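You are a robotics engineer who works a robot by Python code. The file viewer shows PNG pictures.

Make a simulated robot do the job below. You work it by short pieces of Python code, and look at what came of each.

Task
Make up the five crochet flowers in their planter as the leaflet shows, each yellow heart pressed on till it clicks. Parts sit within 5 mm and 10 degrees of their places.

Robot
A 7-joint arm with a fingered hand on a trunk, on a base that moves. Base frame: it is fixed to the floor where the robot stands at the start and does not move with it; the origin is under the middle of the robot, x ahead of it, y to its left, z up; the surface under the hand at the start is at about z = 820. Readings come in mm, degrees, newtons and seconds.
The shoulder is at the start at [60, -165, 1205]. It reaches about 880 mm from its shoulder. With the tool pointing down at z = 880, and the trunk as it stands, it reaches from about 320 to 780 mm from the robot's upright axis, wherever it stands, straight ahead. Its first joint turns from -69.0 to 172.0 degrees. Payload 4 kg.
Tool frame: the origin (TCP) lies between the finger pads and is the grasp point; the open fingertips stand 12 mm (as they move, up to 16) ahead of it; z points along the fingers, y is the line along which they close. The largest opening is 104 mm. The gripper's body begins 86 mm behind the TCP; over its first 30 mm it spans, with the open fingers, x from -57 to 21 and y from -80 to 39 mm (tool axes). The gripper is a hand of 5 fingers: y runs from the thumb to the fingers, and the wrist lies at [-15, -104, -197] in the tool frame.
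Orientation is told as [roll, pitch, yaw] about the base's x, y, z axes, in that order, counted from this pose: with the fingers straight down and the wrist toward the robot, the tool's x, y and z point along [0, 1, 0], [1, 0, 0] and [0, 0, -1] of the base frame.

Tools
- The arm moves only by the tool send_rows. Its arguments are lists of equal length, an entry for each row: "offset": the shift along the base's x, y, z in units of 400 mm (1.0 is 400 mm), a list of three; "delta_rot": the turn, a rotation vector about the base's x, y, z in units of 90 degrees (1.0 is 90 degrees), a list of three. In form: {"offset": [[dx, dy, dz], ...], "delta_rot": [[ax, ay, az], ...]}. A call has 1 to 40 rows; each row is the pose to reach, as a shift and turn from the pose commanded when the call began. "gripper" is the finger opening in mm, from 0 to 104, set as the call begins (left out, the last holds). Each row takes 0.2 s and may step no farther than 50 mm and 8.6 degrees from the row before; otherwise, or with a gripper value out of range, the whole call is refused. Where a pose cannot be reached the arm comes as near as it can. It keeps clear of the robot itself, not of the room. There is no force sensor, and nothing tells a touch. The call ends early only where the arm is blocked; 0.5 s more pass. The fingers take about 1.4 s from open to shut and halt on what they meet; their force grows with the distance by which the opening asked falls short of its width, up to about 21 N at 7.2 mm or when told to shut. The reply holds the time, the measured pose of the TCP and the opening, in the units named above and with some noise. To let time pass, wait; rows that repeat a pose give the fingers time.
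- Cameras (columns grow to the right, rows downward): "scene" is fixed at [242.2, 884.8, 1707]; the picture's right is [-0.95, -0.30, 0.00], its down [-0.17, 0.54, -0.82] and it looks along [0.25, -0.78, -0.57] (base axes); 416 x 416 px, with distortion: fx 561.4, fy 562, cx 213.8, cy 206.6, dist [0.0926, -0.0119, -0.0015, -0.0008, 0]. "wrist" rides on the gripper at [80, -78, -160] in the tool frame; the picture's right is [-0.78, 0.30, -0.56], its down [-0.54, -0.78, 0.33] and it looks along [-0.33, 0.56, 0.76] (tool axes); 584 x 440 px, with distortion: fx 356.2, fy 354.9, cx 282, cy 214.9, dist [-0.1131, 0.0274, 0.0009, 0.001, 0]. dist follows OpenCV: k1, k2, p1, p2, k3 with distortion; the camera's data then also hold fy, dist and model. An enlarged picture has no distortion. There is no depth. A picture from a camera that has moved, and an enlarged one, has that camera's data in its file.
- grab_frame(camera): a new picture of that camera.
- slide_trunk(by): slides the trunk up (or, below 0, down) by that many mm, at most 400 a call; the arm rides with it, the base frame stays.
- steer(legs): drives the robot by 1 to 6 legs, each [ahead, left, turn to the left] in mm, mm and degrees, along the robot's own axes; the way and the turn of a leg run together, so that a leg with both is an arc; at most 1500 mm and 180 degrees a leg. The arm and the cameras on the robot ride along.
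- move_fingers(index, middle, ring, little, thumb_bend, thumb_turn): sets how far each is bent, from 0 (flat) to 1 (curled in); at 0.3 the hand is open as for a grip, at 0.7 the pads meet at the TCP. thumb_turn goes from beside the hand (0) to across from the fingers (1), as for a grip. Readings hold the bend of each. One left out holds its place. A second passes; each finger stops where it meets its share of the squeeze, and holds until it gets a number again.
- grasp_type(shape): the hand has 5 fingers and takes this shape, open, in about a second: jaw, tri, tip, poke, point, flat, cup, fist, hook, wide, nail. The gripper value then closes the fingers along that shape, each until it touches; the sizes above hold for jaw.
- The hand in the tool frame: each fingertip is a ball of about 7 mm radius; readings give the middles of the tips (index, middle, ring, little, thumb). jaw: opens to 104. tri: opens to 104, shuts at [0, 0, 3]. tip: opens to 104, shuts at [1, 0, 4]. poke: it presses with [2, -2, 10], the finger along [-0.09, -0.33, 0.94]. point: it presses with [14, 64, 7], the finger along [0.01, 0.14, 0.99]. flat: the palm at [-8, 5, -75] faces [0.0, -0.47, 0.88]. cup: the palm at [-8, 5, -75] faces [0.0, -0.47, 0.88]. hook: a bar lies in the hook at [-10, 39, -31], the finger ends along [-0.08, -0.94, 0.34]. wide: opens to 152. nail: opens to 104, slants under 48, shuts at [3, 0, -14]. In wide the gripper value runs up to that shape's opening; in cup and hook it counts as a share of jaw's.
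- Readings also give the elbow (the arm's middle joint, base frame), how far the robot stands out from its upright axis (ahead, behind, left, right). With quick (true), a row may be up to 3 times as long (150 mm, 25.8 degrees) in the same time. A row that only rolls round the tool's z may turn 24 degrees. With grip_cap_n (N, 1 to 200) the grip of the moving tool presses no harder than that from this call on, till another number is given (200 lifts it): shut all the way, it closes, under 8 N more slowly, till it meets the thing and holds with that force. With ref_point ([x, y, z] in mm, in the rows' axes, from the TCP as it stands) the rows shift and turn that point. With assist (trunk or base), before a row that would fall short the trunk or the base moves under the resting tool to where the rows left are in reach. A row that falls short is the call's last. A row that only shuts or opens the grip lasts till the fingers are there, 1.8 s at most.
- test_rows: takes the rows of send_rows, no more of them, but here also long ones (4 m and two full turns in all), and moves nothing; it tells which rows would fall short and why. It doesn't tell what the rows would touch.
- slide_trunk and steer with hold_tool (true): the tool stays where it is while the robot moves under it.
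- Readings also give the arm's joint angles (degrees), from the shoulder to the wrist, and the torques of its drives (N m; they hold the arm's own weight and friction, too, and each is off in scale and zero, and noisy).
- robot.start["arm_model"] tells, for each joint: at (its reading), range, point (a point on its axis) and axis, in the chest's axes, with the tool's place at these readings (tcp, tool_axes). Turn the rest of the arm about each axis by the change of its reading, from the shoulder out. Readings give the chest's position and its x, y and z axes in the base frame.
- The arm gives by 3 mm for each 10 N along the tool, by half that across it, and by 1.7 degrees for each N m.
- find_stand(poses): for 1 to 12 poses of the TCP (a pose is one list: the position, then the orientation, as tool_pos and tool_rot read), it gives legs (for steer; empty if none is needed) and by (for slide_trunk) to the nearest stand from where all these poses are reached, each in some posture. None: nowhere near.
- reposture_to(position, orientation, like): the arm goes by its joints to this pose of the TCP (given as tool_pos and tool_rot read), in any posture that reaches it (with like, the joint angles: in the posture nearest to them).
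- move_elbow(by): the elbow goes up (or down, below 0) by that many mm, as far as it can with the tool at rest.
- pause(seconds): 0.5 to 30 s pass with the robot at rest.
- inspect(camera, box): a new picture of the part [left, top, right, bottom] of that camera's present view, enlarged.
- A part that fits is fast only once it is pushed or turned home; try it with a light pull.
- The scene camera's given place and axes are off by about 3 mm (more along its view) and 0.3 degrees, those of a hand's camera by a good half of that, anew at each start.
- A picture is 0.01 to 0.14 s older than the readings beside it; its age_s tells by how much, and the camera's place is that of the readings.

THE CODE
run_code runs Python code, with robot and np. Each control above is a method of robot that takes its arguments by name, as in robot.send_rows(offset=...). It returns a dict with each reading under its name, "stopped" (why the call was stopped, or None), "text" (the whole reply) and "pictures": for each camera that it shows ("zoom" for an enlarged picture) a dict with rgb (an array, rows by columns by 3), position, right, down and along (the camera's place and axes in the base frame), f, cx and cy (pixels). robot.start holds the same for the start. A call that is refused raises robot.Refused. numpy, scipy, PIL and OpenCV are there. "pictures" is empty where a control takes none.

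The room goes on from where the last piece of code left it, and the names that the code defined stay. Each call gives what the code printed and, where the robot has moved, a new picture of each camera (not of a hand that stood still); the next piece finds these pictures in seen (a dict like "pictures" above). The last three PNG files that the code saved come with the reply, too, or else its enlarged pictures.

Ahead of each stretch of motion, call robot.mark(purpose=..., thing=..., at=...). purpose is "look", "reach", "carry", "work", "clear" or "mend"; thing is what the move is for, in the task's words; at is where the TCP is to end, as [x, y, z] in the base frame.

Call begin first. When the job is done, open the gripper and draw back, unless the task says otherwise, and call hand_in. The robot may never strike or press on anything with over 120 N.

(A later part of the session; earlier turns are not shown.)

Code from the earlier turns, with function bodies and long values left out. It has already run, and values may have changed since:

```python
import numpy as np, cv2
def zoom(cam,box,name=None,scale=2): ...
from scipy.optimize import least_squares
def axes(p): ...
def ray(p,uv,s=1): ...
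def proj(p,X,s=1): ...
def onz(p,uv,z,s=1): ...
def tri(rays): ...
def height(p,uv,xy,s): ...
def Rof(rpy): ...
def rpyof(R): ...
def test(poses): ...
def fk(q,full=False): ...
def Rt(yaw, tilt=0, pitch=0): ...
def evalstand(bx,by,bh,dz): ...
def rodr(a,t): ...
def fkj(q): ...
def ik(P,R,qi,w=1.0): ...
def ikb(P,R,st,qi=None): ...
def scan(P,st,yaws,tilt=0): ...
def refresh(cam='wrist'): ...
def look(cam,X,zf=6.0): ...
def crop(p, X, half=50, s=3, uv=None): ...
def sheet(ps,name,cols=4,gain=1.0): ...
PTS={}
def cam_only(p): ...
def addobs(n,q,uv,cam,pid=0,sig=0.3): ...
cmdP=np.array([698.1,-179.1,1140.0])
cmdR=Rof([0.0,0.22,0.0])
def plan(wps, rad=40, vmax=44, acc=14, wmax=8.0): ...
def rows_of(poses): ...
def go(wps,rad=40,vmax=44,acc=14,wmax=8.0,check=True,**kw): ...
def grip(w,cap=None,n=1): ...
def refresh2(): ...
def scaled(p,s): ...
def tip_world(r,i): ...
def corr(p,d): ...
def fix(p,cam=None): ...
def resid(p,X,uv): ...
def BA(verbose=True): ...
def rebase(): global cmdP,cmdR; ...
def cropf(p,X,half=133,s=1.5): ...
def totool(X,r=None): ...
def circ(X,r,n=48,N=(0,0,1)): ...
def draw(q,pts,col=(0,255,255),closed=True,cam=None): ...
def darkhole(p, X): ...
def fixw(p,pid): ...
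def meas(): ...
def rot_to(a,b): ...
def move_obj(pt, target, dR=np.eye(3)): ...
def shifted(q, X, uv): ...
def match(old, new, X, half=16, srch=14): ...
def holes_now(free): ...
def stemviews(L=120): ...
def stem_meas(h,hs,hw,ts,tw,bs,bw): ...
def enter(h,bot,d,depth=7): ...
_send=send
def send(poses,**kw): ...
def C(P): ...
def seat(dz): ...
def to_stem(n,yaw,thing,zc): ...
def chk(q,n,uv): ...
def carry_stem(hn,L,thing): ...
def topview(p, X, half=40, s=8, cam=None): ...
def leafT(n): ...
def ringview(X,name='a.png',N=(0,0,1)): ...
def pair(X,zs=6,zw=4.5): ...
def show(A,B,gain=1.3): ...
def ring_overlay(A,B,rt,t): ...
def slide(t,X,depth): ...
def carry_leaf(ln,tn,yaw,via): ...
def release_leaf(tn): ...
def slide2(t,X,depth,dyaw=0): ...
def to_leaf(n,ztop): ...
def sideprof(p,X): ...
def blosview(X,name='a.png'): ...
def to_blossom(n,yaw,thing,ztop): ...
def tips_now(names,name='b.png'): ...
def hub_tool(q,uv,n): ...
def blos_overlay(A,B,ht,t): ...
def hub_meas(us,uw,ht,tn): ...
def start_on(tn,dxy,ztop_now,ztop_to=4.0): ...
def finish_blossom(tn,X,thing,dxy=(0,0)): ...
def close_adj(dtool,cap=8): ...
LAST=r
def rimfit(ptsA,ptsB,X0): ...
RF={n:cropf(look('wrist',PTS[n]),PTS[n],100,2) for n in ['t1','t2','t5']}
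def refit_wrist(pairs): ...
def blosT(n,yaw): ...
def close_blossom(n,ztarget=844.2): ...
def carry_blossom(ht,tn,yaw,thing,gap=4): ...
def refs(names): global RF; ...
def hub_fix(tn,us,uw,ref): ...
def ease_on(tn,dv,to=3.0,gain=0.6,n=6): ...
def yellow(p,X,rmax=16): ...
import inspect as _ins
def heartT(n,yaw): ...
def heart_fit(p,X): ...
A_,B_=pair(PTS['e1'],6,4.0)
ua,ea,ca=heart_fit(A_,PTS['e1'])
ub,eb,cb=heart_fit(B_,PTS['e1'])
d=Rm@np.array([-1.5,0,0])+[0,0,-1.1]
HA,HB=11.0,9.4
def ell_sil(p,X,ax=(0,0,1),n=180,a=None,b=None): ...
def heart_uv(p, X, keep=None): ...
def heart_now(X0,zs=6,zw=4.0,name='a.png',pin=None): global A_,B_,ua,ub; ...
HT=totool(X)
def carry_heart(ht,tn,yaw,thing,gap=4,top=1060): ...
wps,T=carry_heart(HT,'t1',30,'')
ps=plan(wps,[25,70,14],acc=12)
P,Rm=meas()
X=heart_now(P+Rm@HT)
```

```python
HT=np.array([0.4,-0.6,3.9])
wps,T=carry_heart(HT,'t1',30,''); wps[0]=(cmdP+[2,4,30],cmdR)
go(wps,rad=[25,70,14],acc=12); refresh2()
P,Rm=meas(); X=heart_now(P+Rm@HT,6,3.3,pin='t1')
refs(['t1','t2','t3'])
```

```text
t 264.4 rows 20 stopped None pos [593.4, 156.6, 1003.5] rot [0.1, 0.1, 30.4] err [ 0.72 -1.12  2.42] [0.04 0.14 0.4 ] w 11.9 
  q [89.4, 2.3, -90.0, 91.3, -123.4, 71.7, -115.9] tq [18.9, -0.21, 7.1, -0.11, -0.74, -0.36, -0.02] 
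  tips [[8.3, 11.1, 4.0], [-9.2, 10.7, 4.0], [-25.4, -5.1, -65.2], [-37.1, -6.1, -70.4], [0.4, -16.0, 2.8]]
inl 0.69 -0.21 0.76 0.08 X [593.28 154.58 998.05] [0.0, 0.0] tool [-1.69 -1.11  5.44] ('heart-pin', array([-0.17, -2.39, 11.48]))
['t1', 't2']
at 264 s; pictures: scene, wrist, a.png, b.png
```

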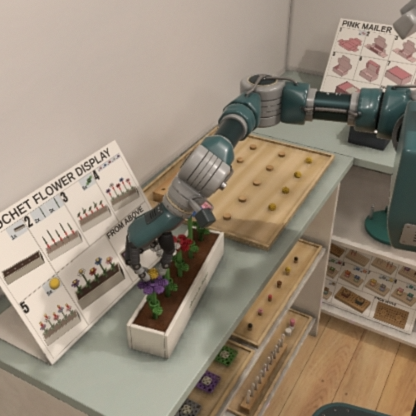

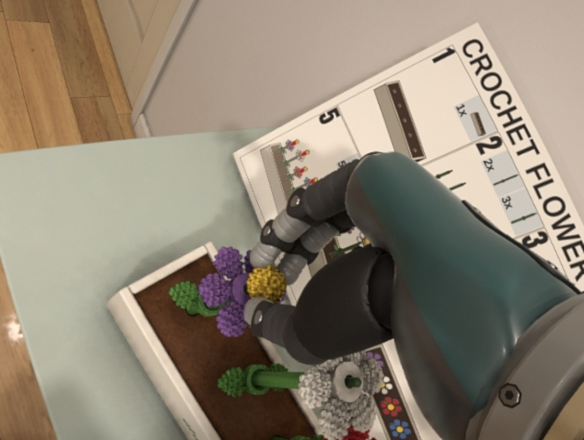

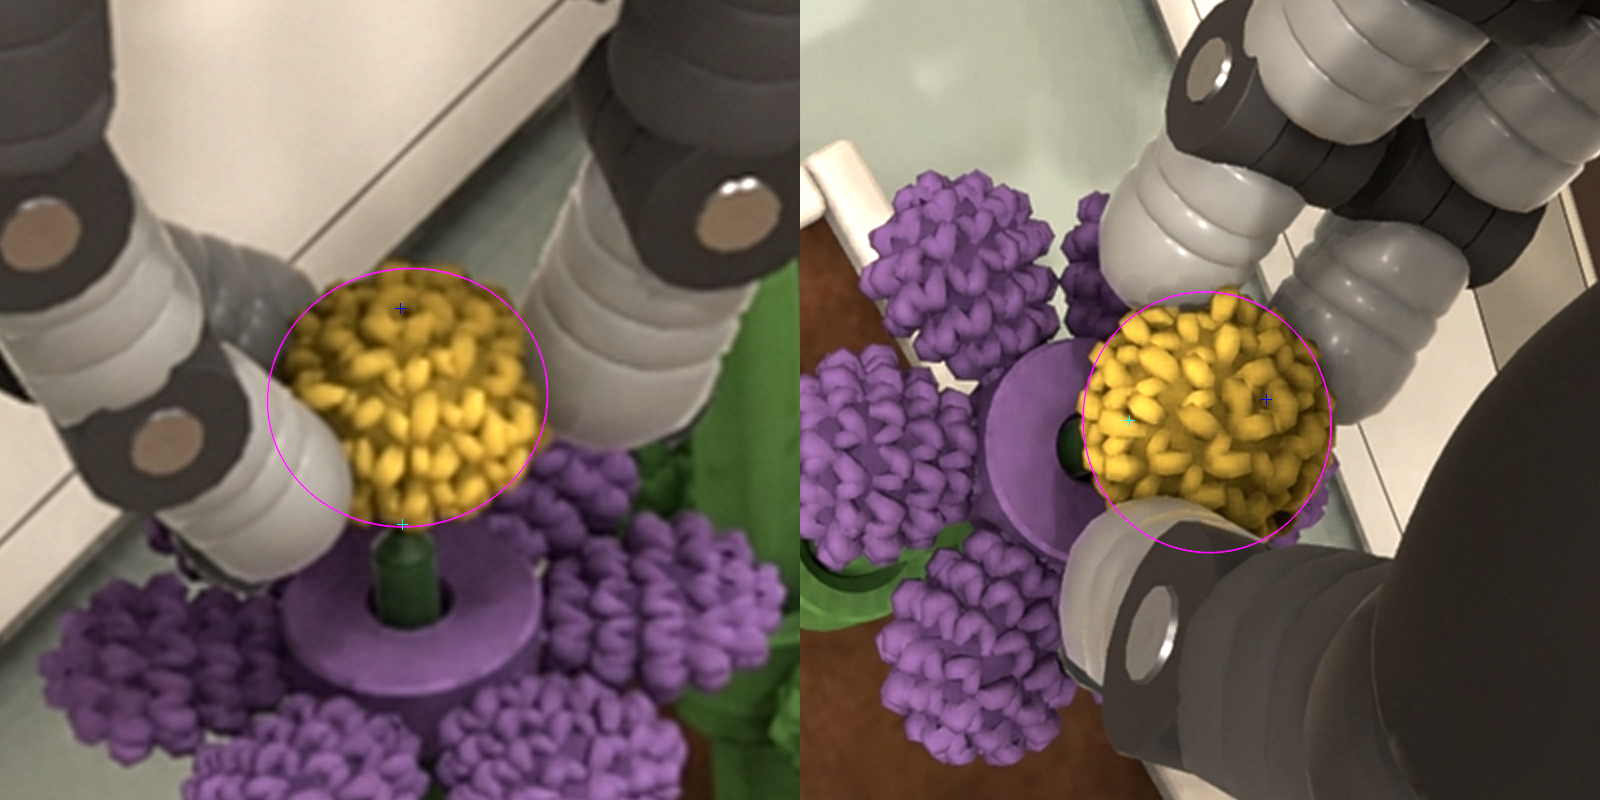

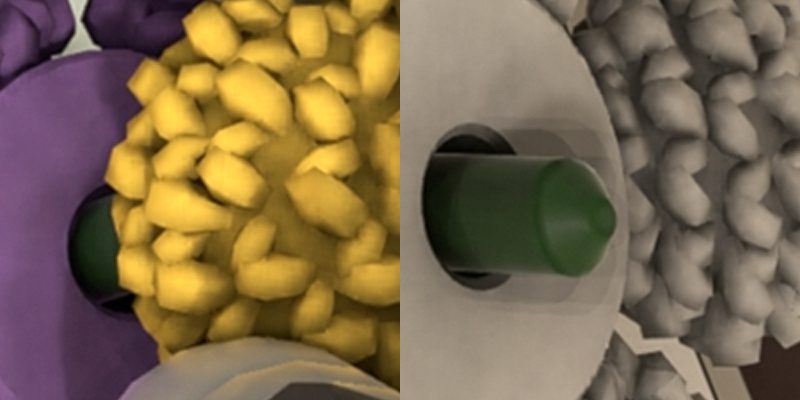

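```python
def heart_fix(tn,ref,zprior=True):
    dl=refit_wrist([(RF[n],PTS[n],uv) for n,uv in ref.items()]); B2=corr(B_,dl); t=PTS[tn]
    X,e=tri([ray(A_,ua),ray(B2,ub)]); print('heart-tip',X-t,e,'tool',totool(X))
    P,Rm=meas(); zp=(P+Rm@HT)[2]
    print('at the read height',zp-t[2],'scene',onz(A_,ua,zp)-t,'wrist',onz(B2,ub,zp)-t)
    return X-t,B2
dv,B2=heart_fix('t1',{'t2':(200,216)})
def pin_overlay(q,t):
    for z,r in ((0,0.75),(-2.0,2.25),(-8.7,2.25)): draw(q,circ(t+[0,0,z],r))
    draw(q,circ(t+[0,0,-8.7],10.5),(255,255,0))
A=dict(A_); A['rgb']=A['rgb'].copy(); B2['rgb']=B2['rgb'].copy()
pin_overlay(A,PTS['t1']); pin_overlay(B2,PTS['t1']); show(A,B2)
```

```text
refit [ 0.03 -0.38  0.18  0.06 -0.   -0.01] [0.   0.01]
heart-tip [-0.37 -1.77 12.17] [0.14, 0.14] tool [-1.06 -0.96  4.75]
at the read height 13.02641639454555 scene [-0.94 -0.79 13.03] wrist [-0.75 -1.65 13.03]
at 264 s; pictures: a.png
```

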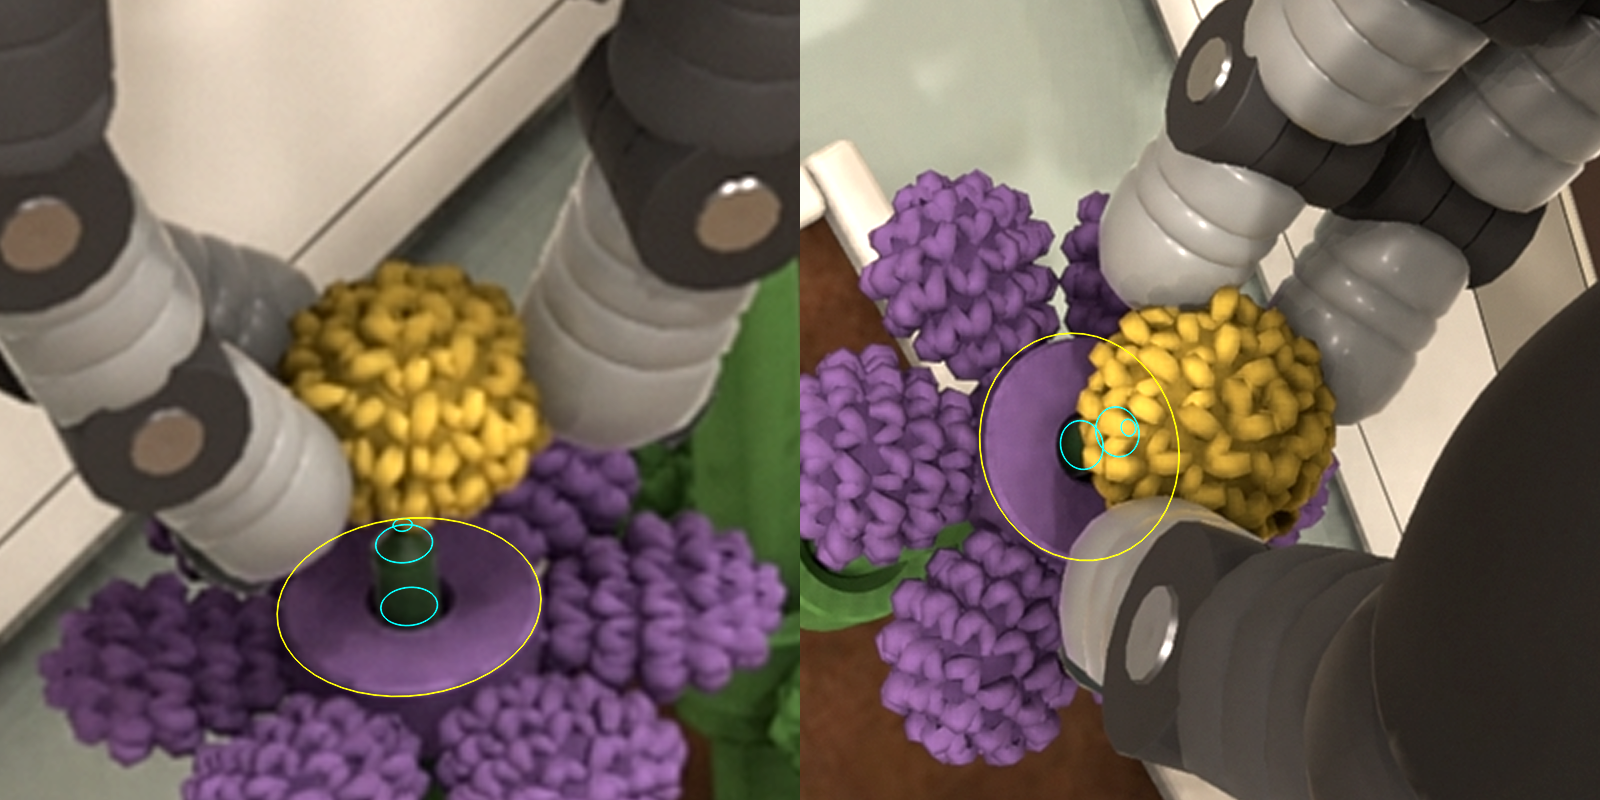

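```python
def heart_on(tn,dv,to=4.0,gain=0.85,n=7,refn=None):
    P=cmdP.copy(); d=np.r_[-np.array(dv[:2])*gain,0]; dz=dv[2]-to; ss=lambda u:(lambda u:u*u*(3-2*u))(min(max(u,0),1))
    send([(P+d*ss(k/(n*0.55))+[0,0,-dz*ss(k/n)],cmdR) for k in range(1,n+1)]); refresh2()
    P,Rm=meas(); return heart_now(P+Rm@HT,6,3.3,pin=tn)
TQ0=np.array(LAST['joint torques'])
X=heart_on('t1',[-0.55,-1.5,12.5],4.0); refs(['t2'])
```

```text
t 266.0 rows 7 stopped None pos [594.9, 158.8, 996.4] rot [0.1, 0.1, 30.3] err [ 1.75 -0.2   3.82] [0.04 0.14 0.3 ] w 11.9 
  q [88.7, 1.8, -90.6, 90.5, -124.1, 71.0, -115.9] tq [18.66, -0.23, 7.02, 0.02, -0.74, -0.37, 0.02] 
  tips [[8.3, 11.1, 4.0], [-9.2, 10.7, 4.0], [-25.4, -5.1, -65.2], [-37.1, -6.1, -70.4], [0.4, -16.0, 2.8]]
inl 0.69 -0.13 0.75 -0.06 X [593.6  159.32 992.65] [0.03, 0.03] tool [ 1.1  -0.85  3.76] ('heart-pin', array([0.14, 2.35, 6.07]))
['t2']
at 266 s; pictures: scene, wrist, a.png, b.png
```

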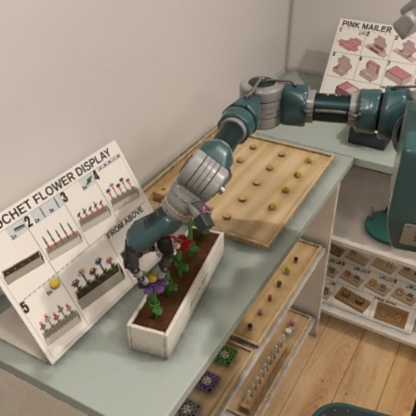

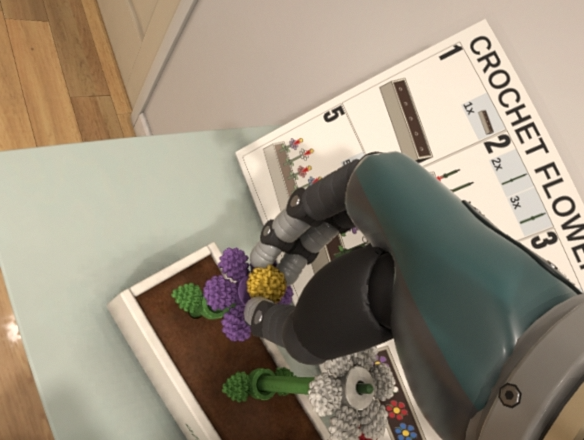

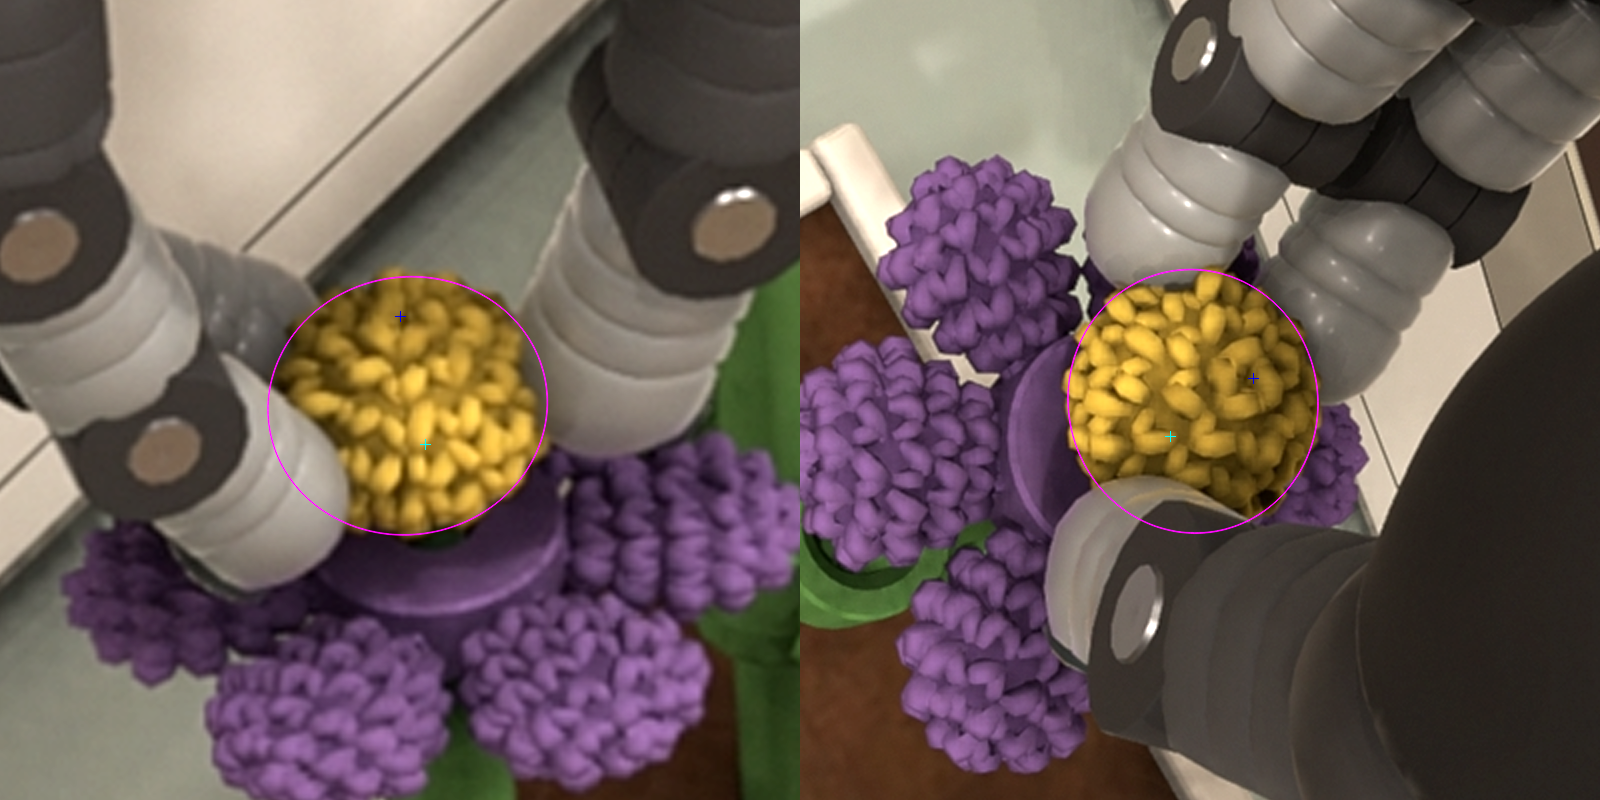

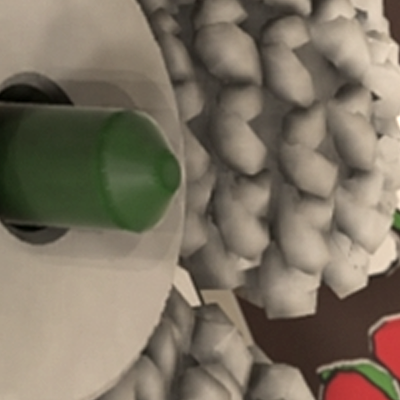

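```python
dv,B2=heart_fix('t1',{'t2':(164,173)})
A=dict(A_); A['rgb']=A['rgb'].copy(); B2['rgb']=B2['rgb'].copy()
pin_overlay(A,PTS['t1']); pin_overlay(B2,PTS['t1']); show(A,B2,1.6)
```

```text
refit [ 0.95  0.56 -0.54 -0.1   0.13 -0.04] [-0.02 -0.01]
heart-tip [1.35 0.53 4.57] [0.4, 0.4] tool [-1.09 -0.73  5.25]
at the read height 5.926416394545527 scene [0.25 2.18 5.93] wrist [0.95 0.67 5.93]
at 266 s; pictures: a.png
```

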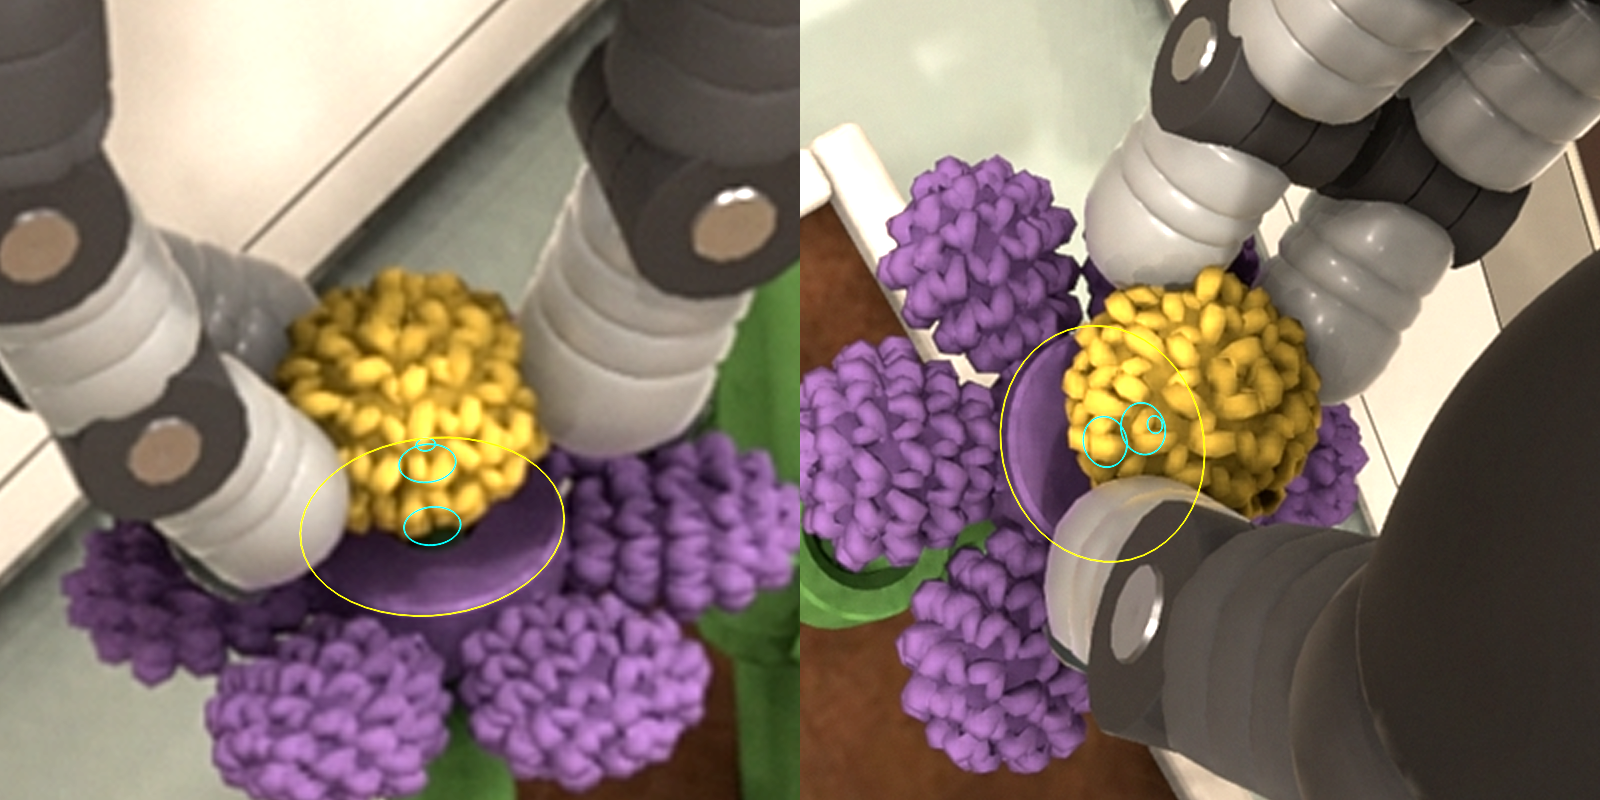

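```python
robot.mark(purpose='work',thing='press the first yellow heart onto the purple flower',at=(PTS['t1']+[0,0,2.7]).tolist())
X=heart_on('t1',[1.0,0.6,4.9],-1.2,gain=0.7,n=6); refs(['t2'])
```

```text
t 267.3 rows 6 stopped None pos [594.2, 158.1, 990.3] rot [0.1, 0.1, 30.3] err [ 1.75 -0.48  3.82] [0.04 0.14 0.3 ] w 11.9 
  q [88.3, 1.9, -91.1, 90.6, -124.7, 70.7, -115.5] tq [17.93, 0.77, 6.66, 0.58, -0.73, -0.39, 0.01] 
  tips [[8.3, 11.1, 4.0], [-9.2, 10.7, 4.0], [-25.4, -5.1, -65.2], [-37.1, -6.1, -70.4], [0.4, -16.0, 2.8]]
inl 0.68 -0.22 0.76 0.01 X [593.45 158.81 987.01] [0.34, 0.34] tool [ 0.99 -0.28  3.29] ('heart-pin', array([-0.01,  1.84,  0.43]))
['t2']
at 267 s; pictures: scene, wrist, a.png, b.png
```

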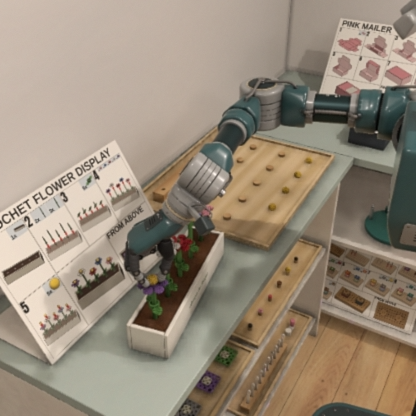

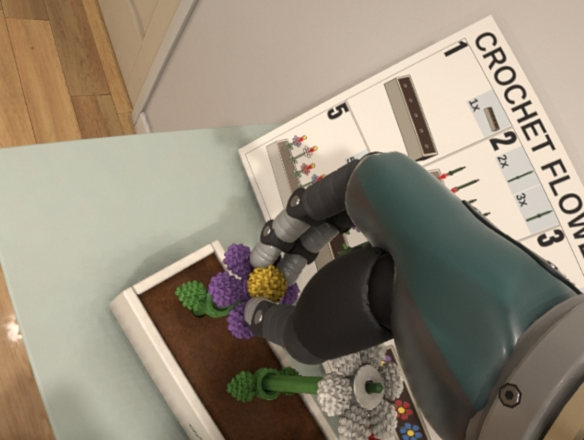

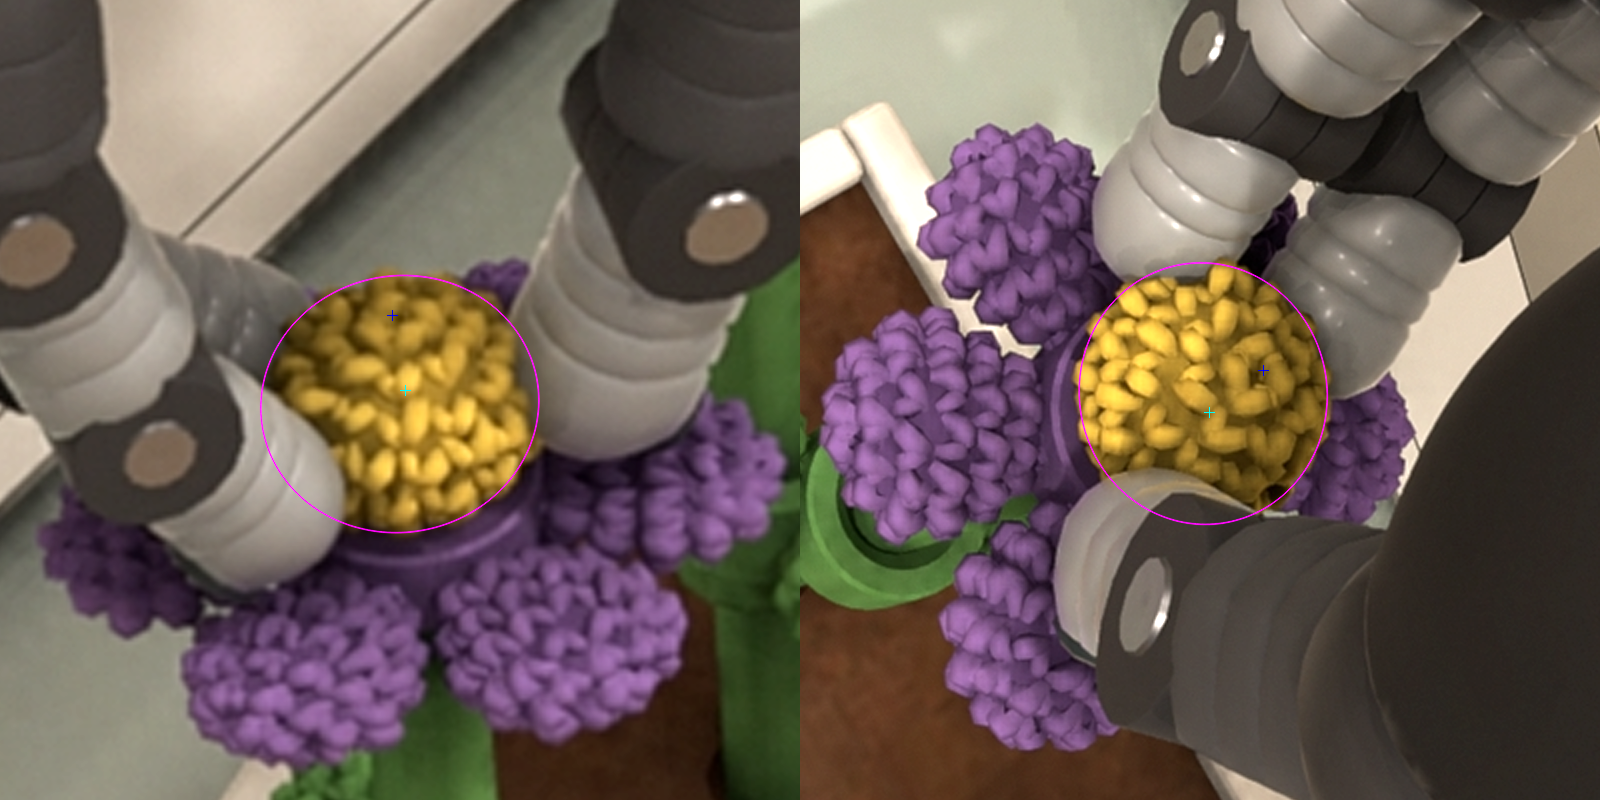

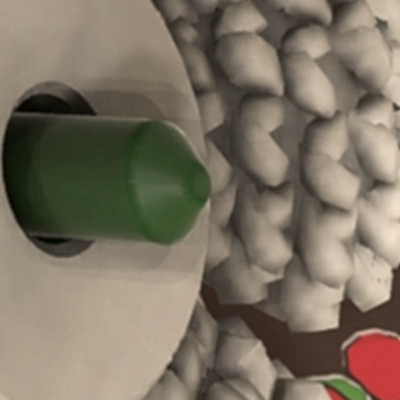

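```python
dv,B2=heart_fix('t1',{'t2':(195,185)})
BEF=(dict(A_),dict(B_))
P0=cmdP.copy()
send([(P0+[0,0,-z],cmdR) for z in (0.5,1.8,3.2,4.4,5.0)],gripper=0,grip_cap_n=16); refresh2()
P,Rm=meas(); X=heart_now(PTS['t1']+[0,0,-1],6,3.3,pin='t1'); refs(['t2'])
```

```text
refit [ 0.13  0.36 -0.22 -0.05  0.02  0.  ] [-0.   -0.01]
heart-tip [ 0.32  1.12 -0.31] [0.31, 0.31] tool [ 0.2  -0.37  4.03]
at the read height -0.17358360545449614 scene [-0.08  1.47 -0.17] wrist [ 0.6   1.06 -0.17]
t 268.5 rows 5 stopped None pos [595.9, 158.2, 987.5] rot [0.4, -0.3, 30.4] err [ 3.45 -0.38  6.02] [ 0.5  -0.06  0.4 ] w 10.6 
  q [88.0, 1.9, -91.2, 90.3, -125.0, 70.1, -115.6] tq [14.07, 0.27, 3.45, -0.21, 0.11, 0.25, -0.2] 
  tips [[8.2, 10.9, 4.1], [-10.9, 10.1, 3.5], [-25.4, -5.1, -65.2], [-37.1, -6.1, -70.4], [-1.4, -16.1, 3.2]]
inl 0.61 -0.19 0.73 -0.05 X [594.42 157.85 986.08] [0.04, 0.04] tool [ 0.44 -1.46  1.41] ('heart-pin', array([ 0.96,  0.88, -0.49]))
['t2']
at 269 s; pictures: scene, wrist, a.png, b.png
```

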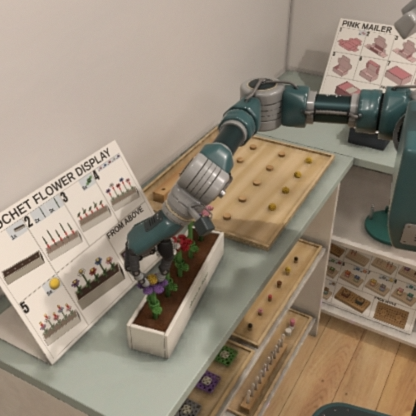

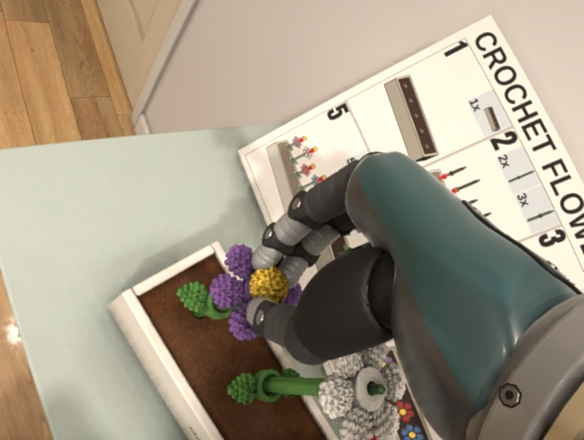

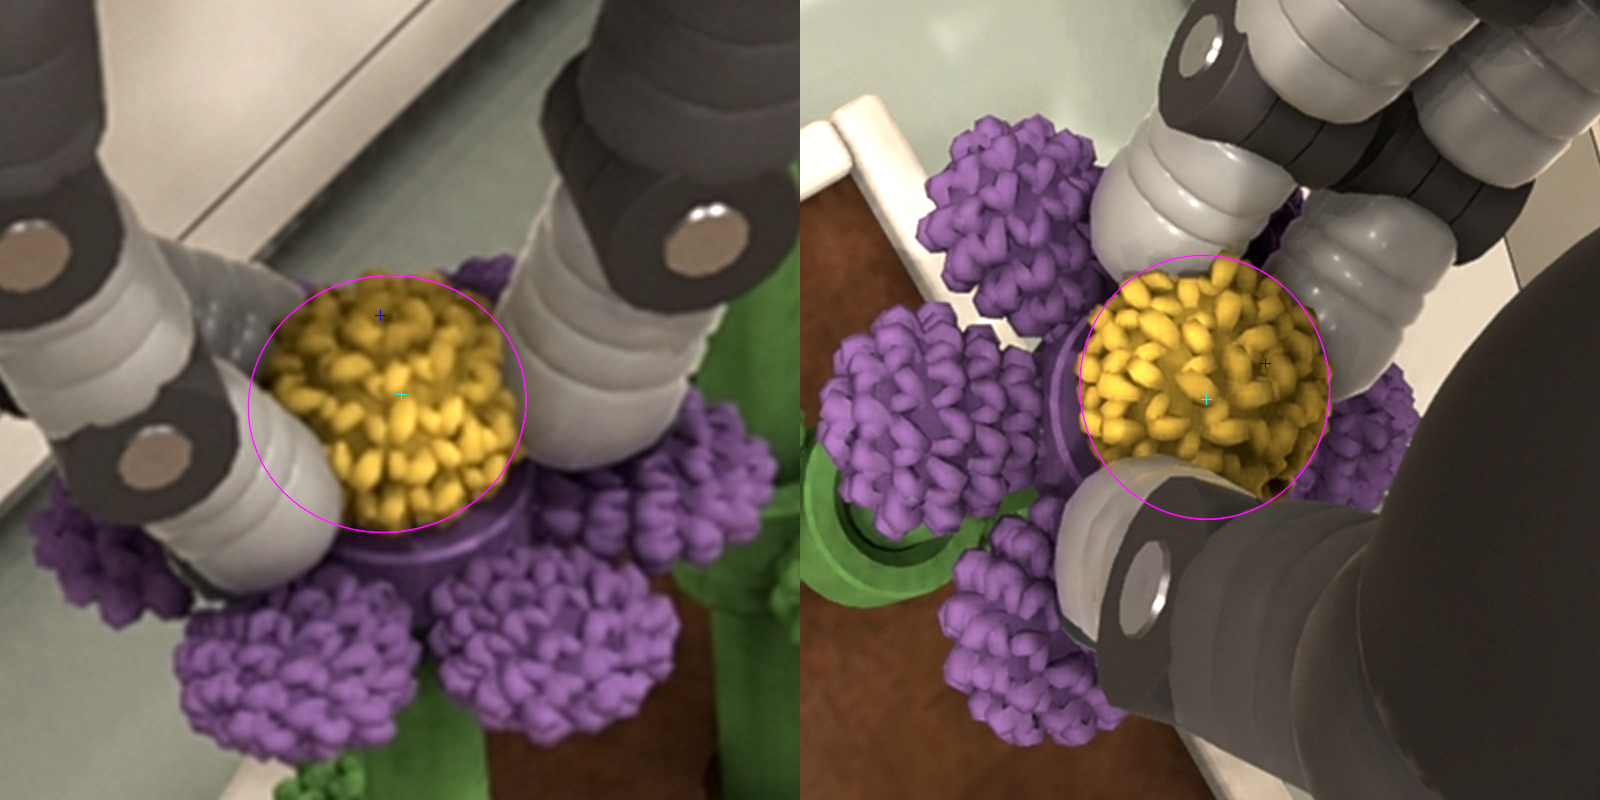

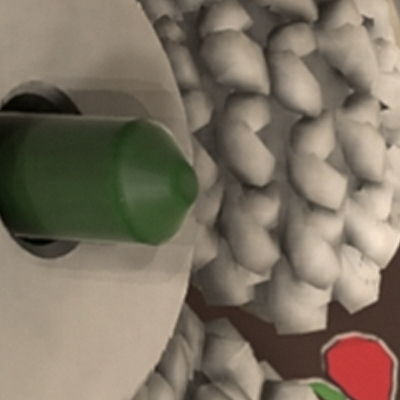

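```python
def snap(tn):
    X0=PTS[tn]+[0,0,-1]; a=look('scene',X0,6); return fix(cropf(a,X0,100,4))
def track(A,B,X,half):
    # shift of the patch round X from picture A to B, in mm right and mm of height
    u,v=proj(A,X); sc=A['f']/((np.array(X)-A['position'])@axes(A)[2]); h=int(half*sc); u=int(u); v=int(v)
    g=lambda p:cv2.GaussianBlur(p['rgb'].astype(np.float32).sum(2),(0,0),2)-cv2.GaussianBlur(p['rgb'].astype(np.float32).sum(2),(0,0),12)
    t=g(A)[v-h:v+h,u-h:u+h]; m=cv2.matchTemplate(g(B),t,cv2.TM_CCOEFF_NORMED)
    w=int(7*sc); y0=max(v-h-w,0); x0=max(u-h-w,0); mm=m[y0:v-h+w,x0:u-h+w]; j,i=np.unravel_index(mm.argmax(),mm.shape)
    d=np.array([x0+i-(u-h),y0+j-(v-h)])+proj(A,X)-proj(B,X); up=proj(A,np.array(X)+[0,0,1])-proj(A,X)
    dz=d[1]/up[1]; return round(float((d[0]-dz*up[0])/sc),2),round(float(dz),2),round(float(mm.max()),2)
def compare(A,B,tn):
    t=PTS[tn]
    print(' heart (right, up, match)',track(A,B,t+[0,0,0.5],4.5))
    for nm,X in (('petal a',t+[-10.5,17,-12]),('petal b',t+[10,17,-12]),('petal c',t+[-21,0,-12])): print(' ',nm,track(A,B,X,4))
S0=BEF[0]; S1=snap('t1'); print('first press'); compare(S0,S1,'t1')
P0=cmdP.copy()
send([(P0+[-0.25*z,0,-z],cmdR) for z in (1.2,2.6,3.8,4.5)],gripper=0,grip_cap_n=21); refresh2()
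S2=snap('t1'); print('second press'); compare(S1,S2,'t1')
X=heart_now(PTS['t1']+[0,0,-1],6,3.3,pin='t1')
```

```text
first press
 heart (right, up, match) (-0.61, 0.42, 0.96)
  petal a (-0.21, 0.43, 0.97)
  petal b (-0.32, 1.07, 0.84)
  petal c (-0.31, 0.11, 0.97)
t 269.4 rows 4 stopped None pos [593.7, 158.8, 989.0] rot [0.2, -0.3, 30.4] err [ 2.38  0.22 12.02] [ 0.32 -0.16  0.4 ] w 9.5 
  q [88.0, 1.9, -91.3, 90.5, -125.3, 70.1, -115.3] tq [11.06, 0.64, 1.48, 0.47, 0.6, 0.39, -0.15] 
  tips [[9.2, 9.6, 3.7], [-7.9, 9.7, 2.4], [-25.4, -5.1, -65.2], [-37.1, -6.1, -70.4], [-1.4, -16.1, 3.2]]
t: 269.4
tool_pos: [593.7, 158.8, 989.0]
tool_rot: [0.2, -0.3, 30.4]
width: 9.5
shape: tri
bend: [0.68, 0.68, 1.0, 1.0, 0.64, 1.0]
fingertips: [[9.2, 9.6, 3.7], [-7.9, 9.7, 2.4], [-25.4, -5.1, -65.2], [-37.1, -6.1, -70.4], [-1.4, -16.1, 3.2]]
joint angles: [88.0, 1.9, -91.3, 90.5, -125.3, 70.1, -115.3]
joint torques: [11.06, 0.64, 1.48, 0.47, 0.6, 0.39, -0.15]
elbow: [481.1, -225.1, 1194.0]
joints allow a turn about the tool's z of: [80.0, -40.0]
trunk travel left (down, up): [-701.0, 209.0]
robot x, y, heading: [84.4, -69.7, -0.0]
stands out: [565.0, 240.0, 267.0, 240.0]
chest position: [83.6, -72.3, 1205.7]
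chest axes: [[1.0, 0.0, -0.0013], [0.0, 1.0, 0.0013], [0.0013, -0.0013, 1.0]]
Traceback (most recent call last):
  File "code133", line 17, in <module>
    send([(P0+[-0.25*z,0,-z],cmdR) for z in (1.2,2.6,3.8,4.5)],gripper=0,grip_cap_n=21); refresh2()
    ~~~~^^^^^^^^^^^^^^^^^^^^^^^^^^^^^^^^^^^^^^^^^^^^^^^^^^^^^^^^^^^^^^^^^^^^^^^^^^^^^^^
  File "code43", line 5, in send
    prev=(cmdP.copy(),cmdR.copy()); r=_send(poses,**kw); HIST.append(([prev]+list(poses),r)); return r
                                      ~~~~~^^^^^^^^^^^^
  File "code17", line 46, in send
    if r['stopped'] or np.linalg.norm(dP)>8: print(r['text']); raise RuntimeError('stopped or off')
                                                               ^^^^^^^^^^^^^^^^^^^^^^^^^^^^^^^^^^^^
RuntimeError: stopped or off
at 269 s; pictures: scene, wrist, 687_zoom.png
```

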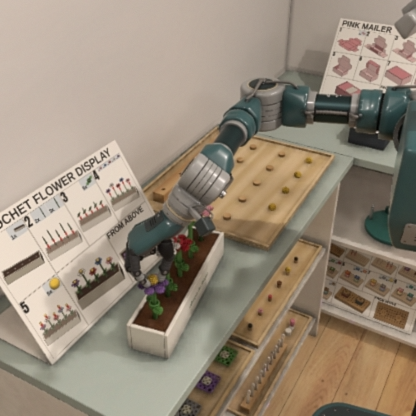

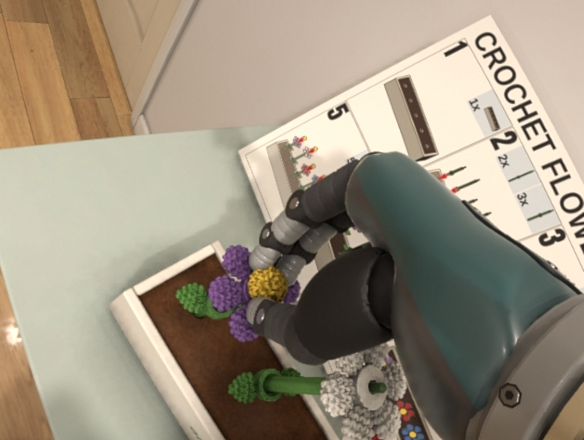

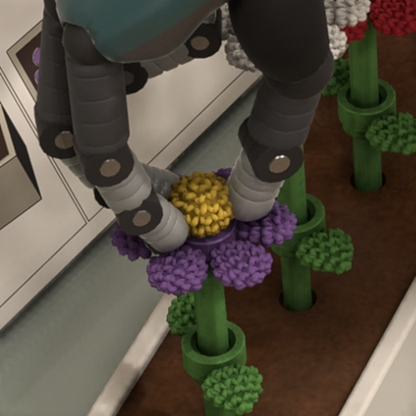

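```python
refresh2()
S2=snap('t1'); print('second press'); compare(S1,S2,'t1')
X=heart_now(PTS['t1']+[0,0,-1],6,3.3,pin='t1')
sheet([S0,S1,S2],'b.png',3,1.5)
```

```text
second press
 heart (right, up, match) (1.62, -0.85, 0.92)
  petal a (2.58, -0.43, 0.85)
  petal b (2.19, -1.61, 0.78)
  petal c (1.85, 0.21, 0.86)
inl 0.58 -0.19 0.72 0.03 X [592.72 158.95 986.83] [0.29, 0.29] tool [ 0.62 -0.78  2.17] ('heart-pin', array([-0.73,  1.98,  0.26]))
at 269 s; pictures: a.png
```

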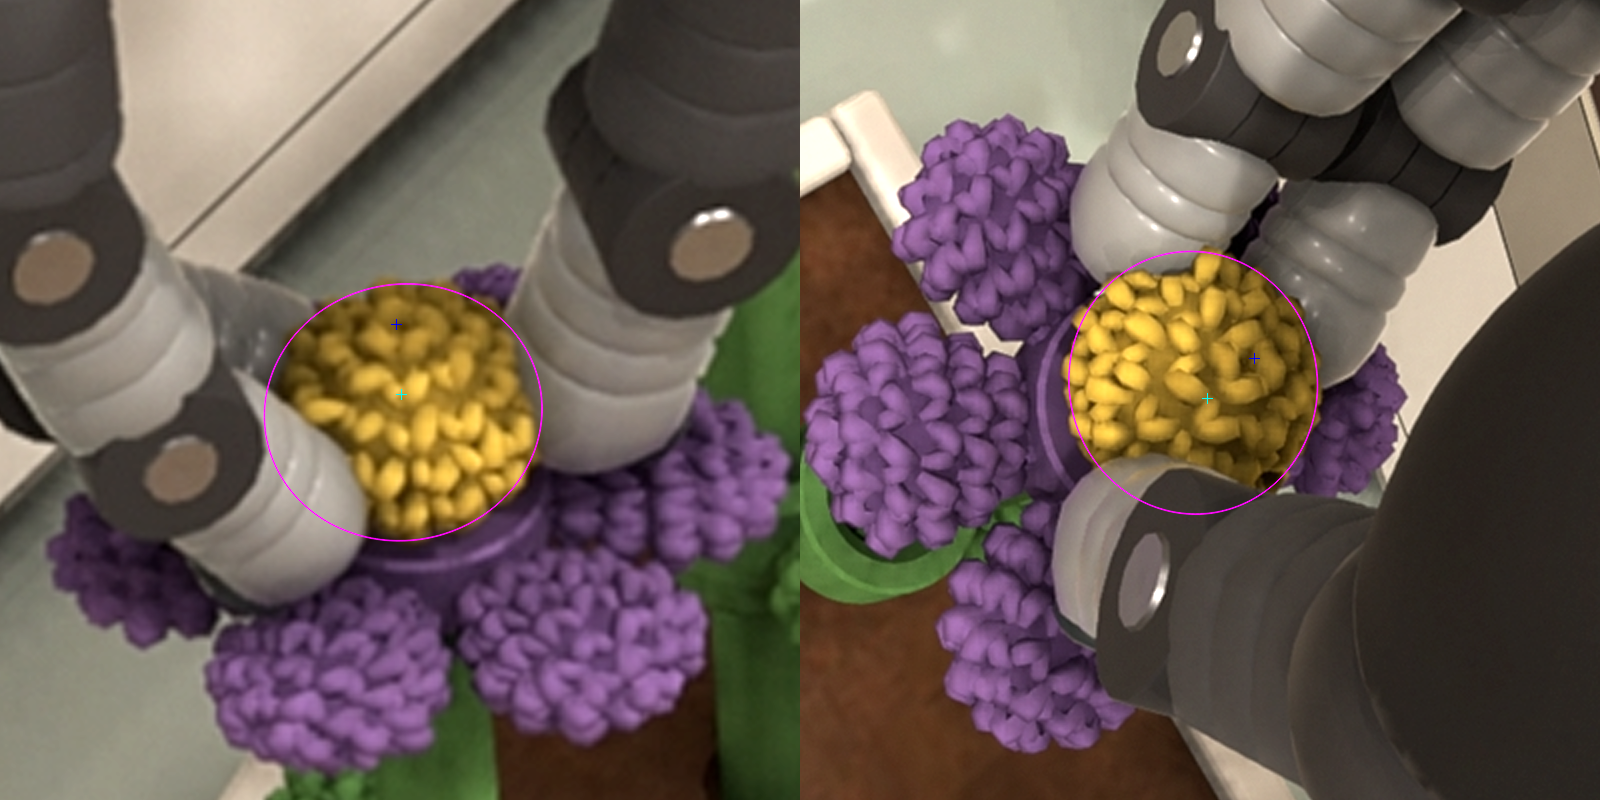

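```python
def send2(poses,**kw):
    try: return send(poses,**kw)
    except RuntimeError:
        if LAST['stopped']: raise
        return LAST
src=_ins.getsource(_send).replace("def send(","def _send(").replace("np.linalg.norm(dP)>8","np.linalg.norm(dP)>15"); exec(src)
robot.mark(purpose='work',thing='light pull on the first yellow heart',at=(PTS['t1']+[0,0,6]).tolist())
P0=cmdP.copy()
send([(P0+[min(z/4.5,1)*0.6,-min(z/4.5,1)*0.5,z],cmdR) for z in (2.5,6,9,11.5,13)],gripper=0,grip_cap_n=8); refresh2()
S3=snap('t1'); print('pull vs first contact'); compare(S0,S3,'t1')
X=heart_now(PTS['t1']+[0,0,-1],6,3.3,pin='t1')
```

```text
t 270.7 rows 5 stopped None pos [593.9, 158.2, 993.1] rot [0.1, 0.1, 30.3] err [1.98 0.12 3.12] [0.04 0.14 0.3 ] w 9.7 
  q [88.6, 2.0, -91.0, 91.0, -124.4, 70.9, -115.3] tq [19.18, -0.23, 7.3, 0.09, -0.63, -0.25, -0.09] 
  tips [[8.0, 10.4, 4.8], [-8.9, 11.1, 3.5], [-25.4, -5.1, -65.2], [-37.1, -6.1, -70.4], [-0.3, -17.8, 3.2]]
pull vs first contact
 heart (right, up, match) (1.42, 3.82, 0.96)
  petal a (2.37, 4.17, 0.93)
  petal b (2.0, 3.75, 0.81)
  petal c (1.97, 4.3, 0.92)
inl 0.65 -0.23 0.76 0.16 X [592.46 157.14 989.65] [0.28, 0.28] tool [-0.2  -1.77  3.45] ('heart-pin', array([-1.  ,  0.17,  3.08]))
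at 271 s; pictures: scene, wrist, a.png
```

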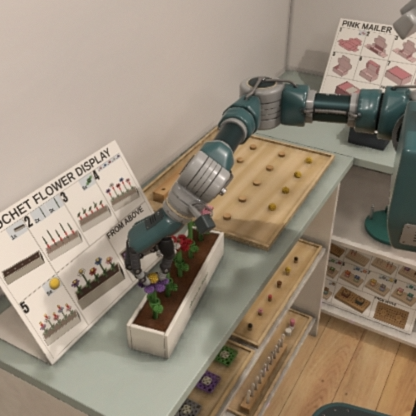

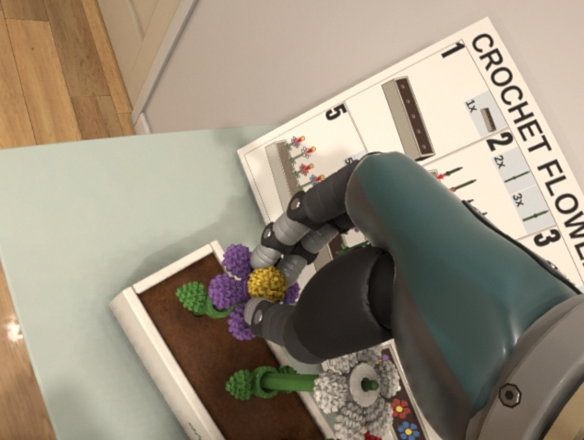

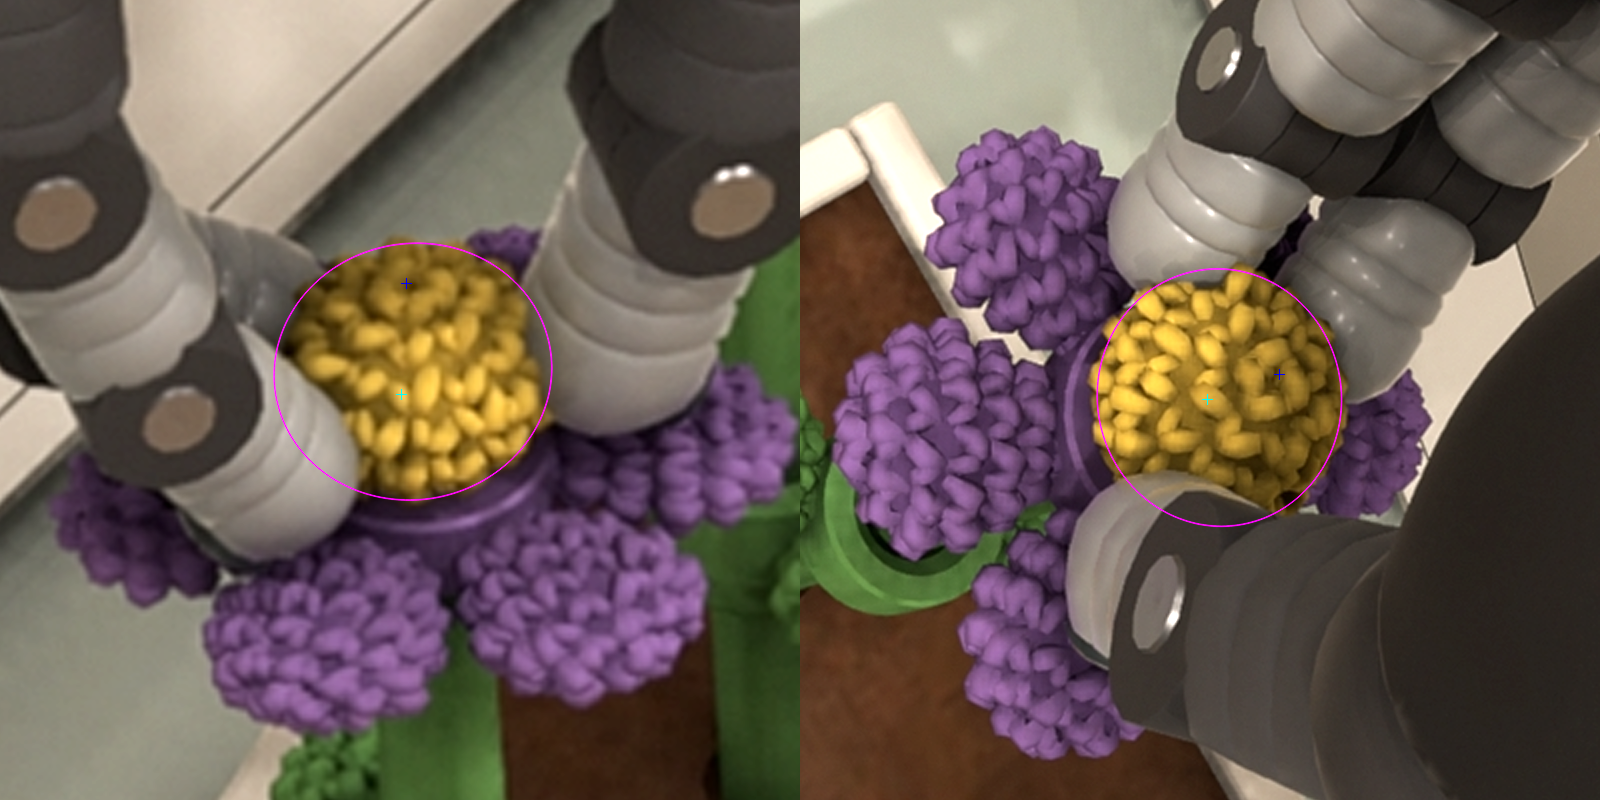

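```python
robot.mark(purpose='work',thing='set the purple flower back down in its hole',at=(PTS['t1']+[0,0,2.5]).tolist())
P0=cmdP.copy()
send([(P0+np.array([0.7,-0.2,-4.8])*u,cmdR) for u in (0.3,0.75,1.0)]); refresh2()
S4=snap('t1'); print('down vs first contact'); compare(S0,S4,'t1')
def to_heart(n,yaw,ztop=1060,hover=28):
    T=heartT(n,yaw); R=Rt(yaw); y0=rpyof(cmdR)[2]
    wps=[([cmdP[0],cmdP[1],ztop+4],cmdR)]
    wps.append(([560,min(-165,cmdP[1]-70),ztop-4],Rt(y0*0.45+yaw*0.55)))
    wps+=[(C(T+[6,18,85]),R),(C(T+[0,0,hover]),R,25)]
    return wps,T,R
for yw in (15,5,-5,-15):
    wps,T,R=to_heart('e2',yw); ps=plan(wps,[15,70,30]); print(yw,len(ps),test(ps+[(C(T),R)])['text'][:120])
```

```text
t 271.5 rows 3 stopped None pos [593.3, 157.2, 989.5] rot [0.1, 0.1, 30.4] err [ 0.68 -0.68  4.32] [0.04 0.14 0.4 ] w 9.7 
  q [88.3, 2.2, -91.3, 90.9, -124.7, 70.4, -115.4] tq [18.05, 0.52, 6.45, -0.23, -0.58, -0.26, -0.18] 
  tips [[8.0, 10.4, 4.8], [-8.9, 11.1, 3.5], [-25.4, -5.1, -65.2], [-37.1, -6.1, -70.4], [-0.3, -17.8, 3.2]]
down vs first contact
 heart (right, up, match) (0.87, 1.27, 0.95)
  petal a (1.89, 1.28, 0.92)
  petal b (1.59, 1.29, 0.73)
  petal c (1.57, 1.07, 0.9)
15 19 every row is in reach
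fingertips at the last pose, as now bent (base frame): [[477.0, -352.0, 836.0], [481.0, -369.0, 83
5 19 every row is in reach
fingertips at the last pose, as now bent (base frame): [[478.0, -354.0, 836.0], [480.0, -371.0, 83
-5 19 every row is in reach
fingertips at the last pose, as now bent (base frame): [[480.0, -356.0, 836.0], [478.0, -373.0, 83
-15 19 every row is in reach
fingertips at the last pose, as now bent (base frame): [[481.0, -358.0, 836.0], [477.0, -374.0, 83
at 272 s; pictures: scene, wrist, 702_zoom.png
```

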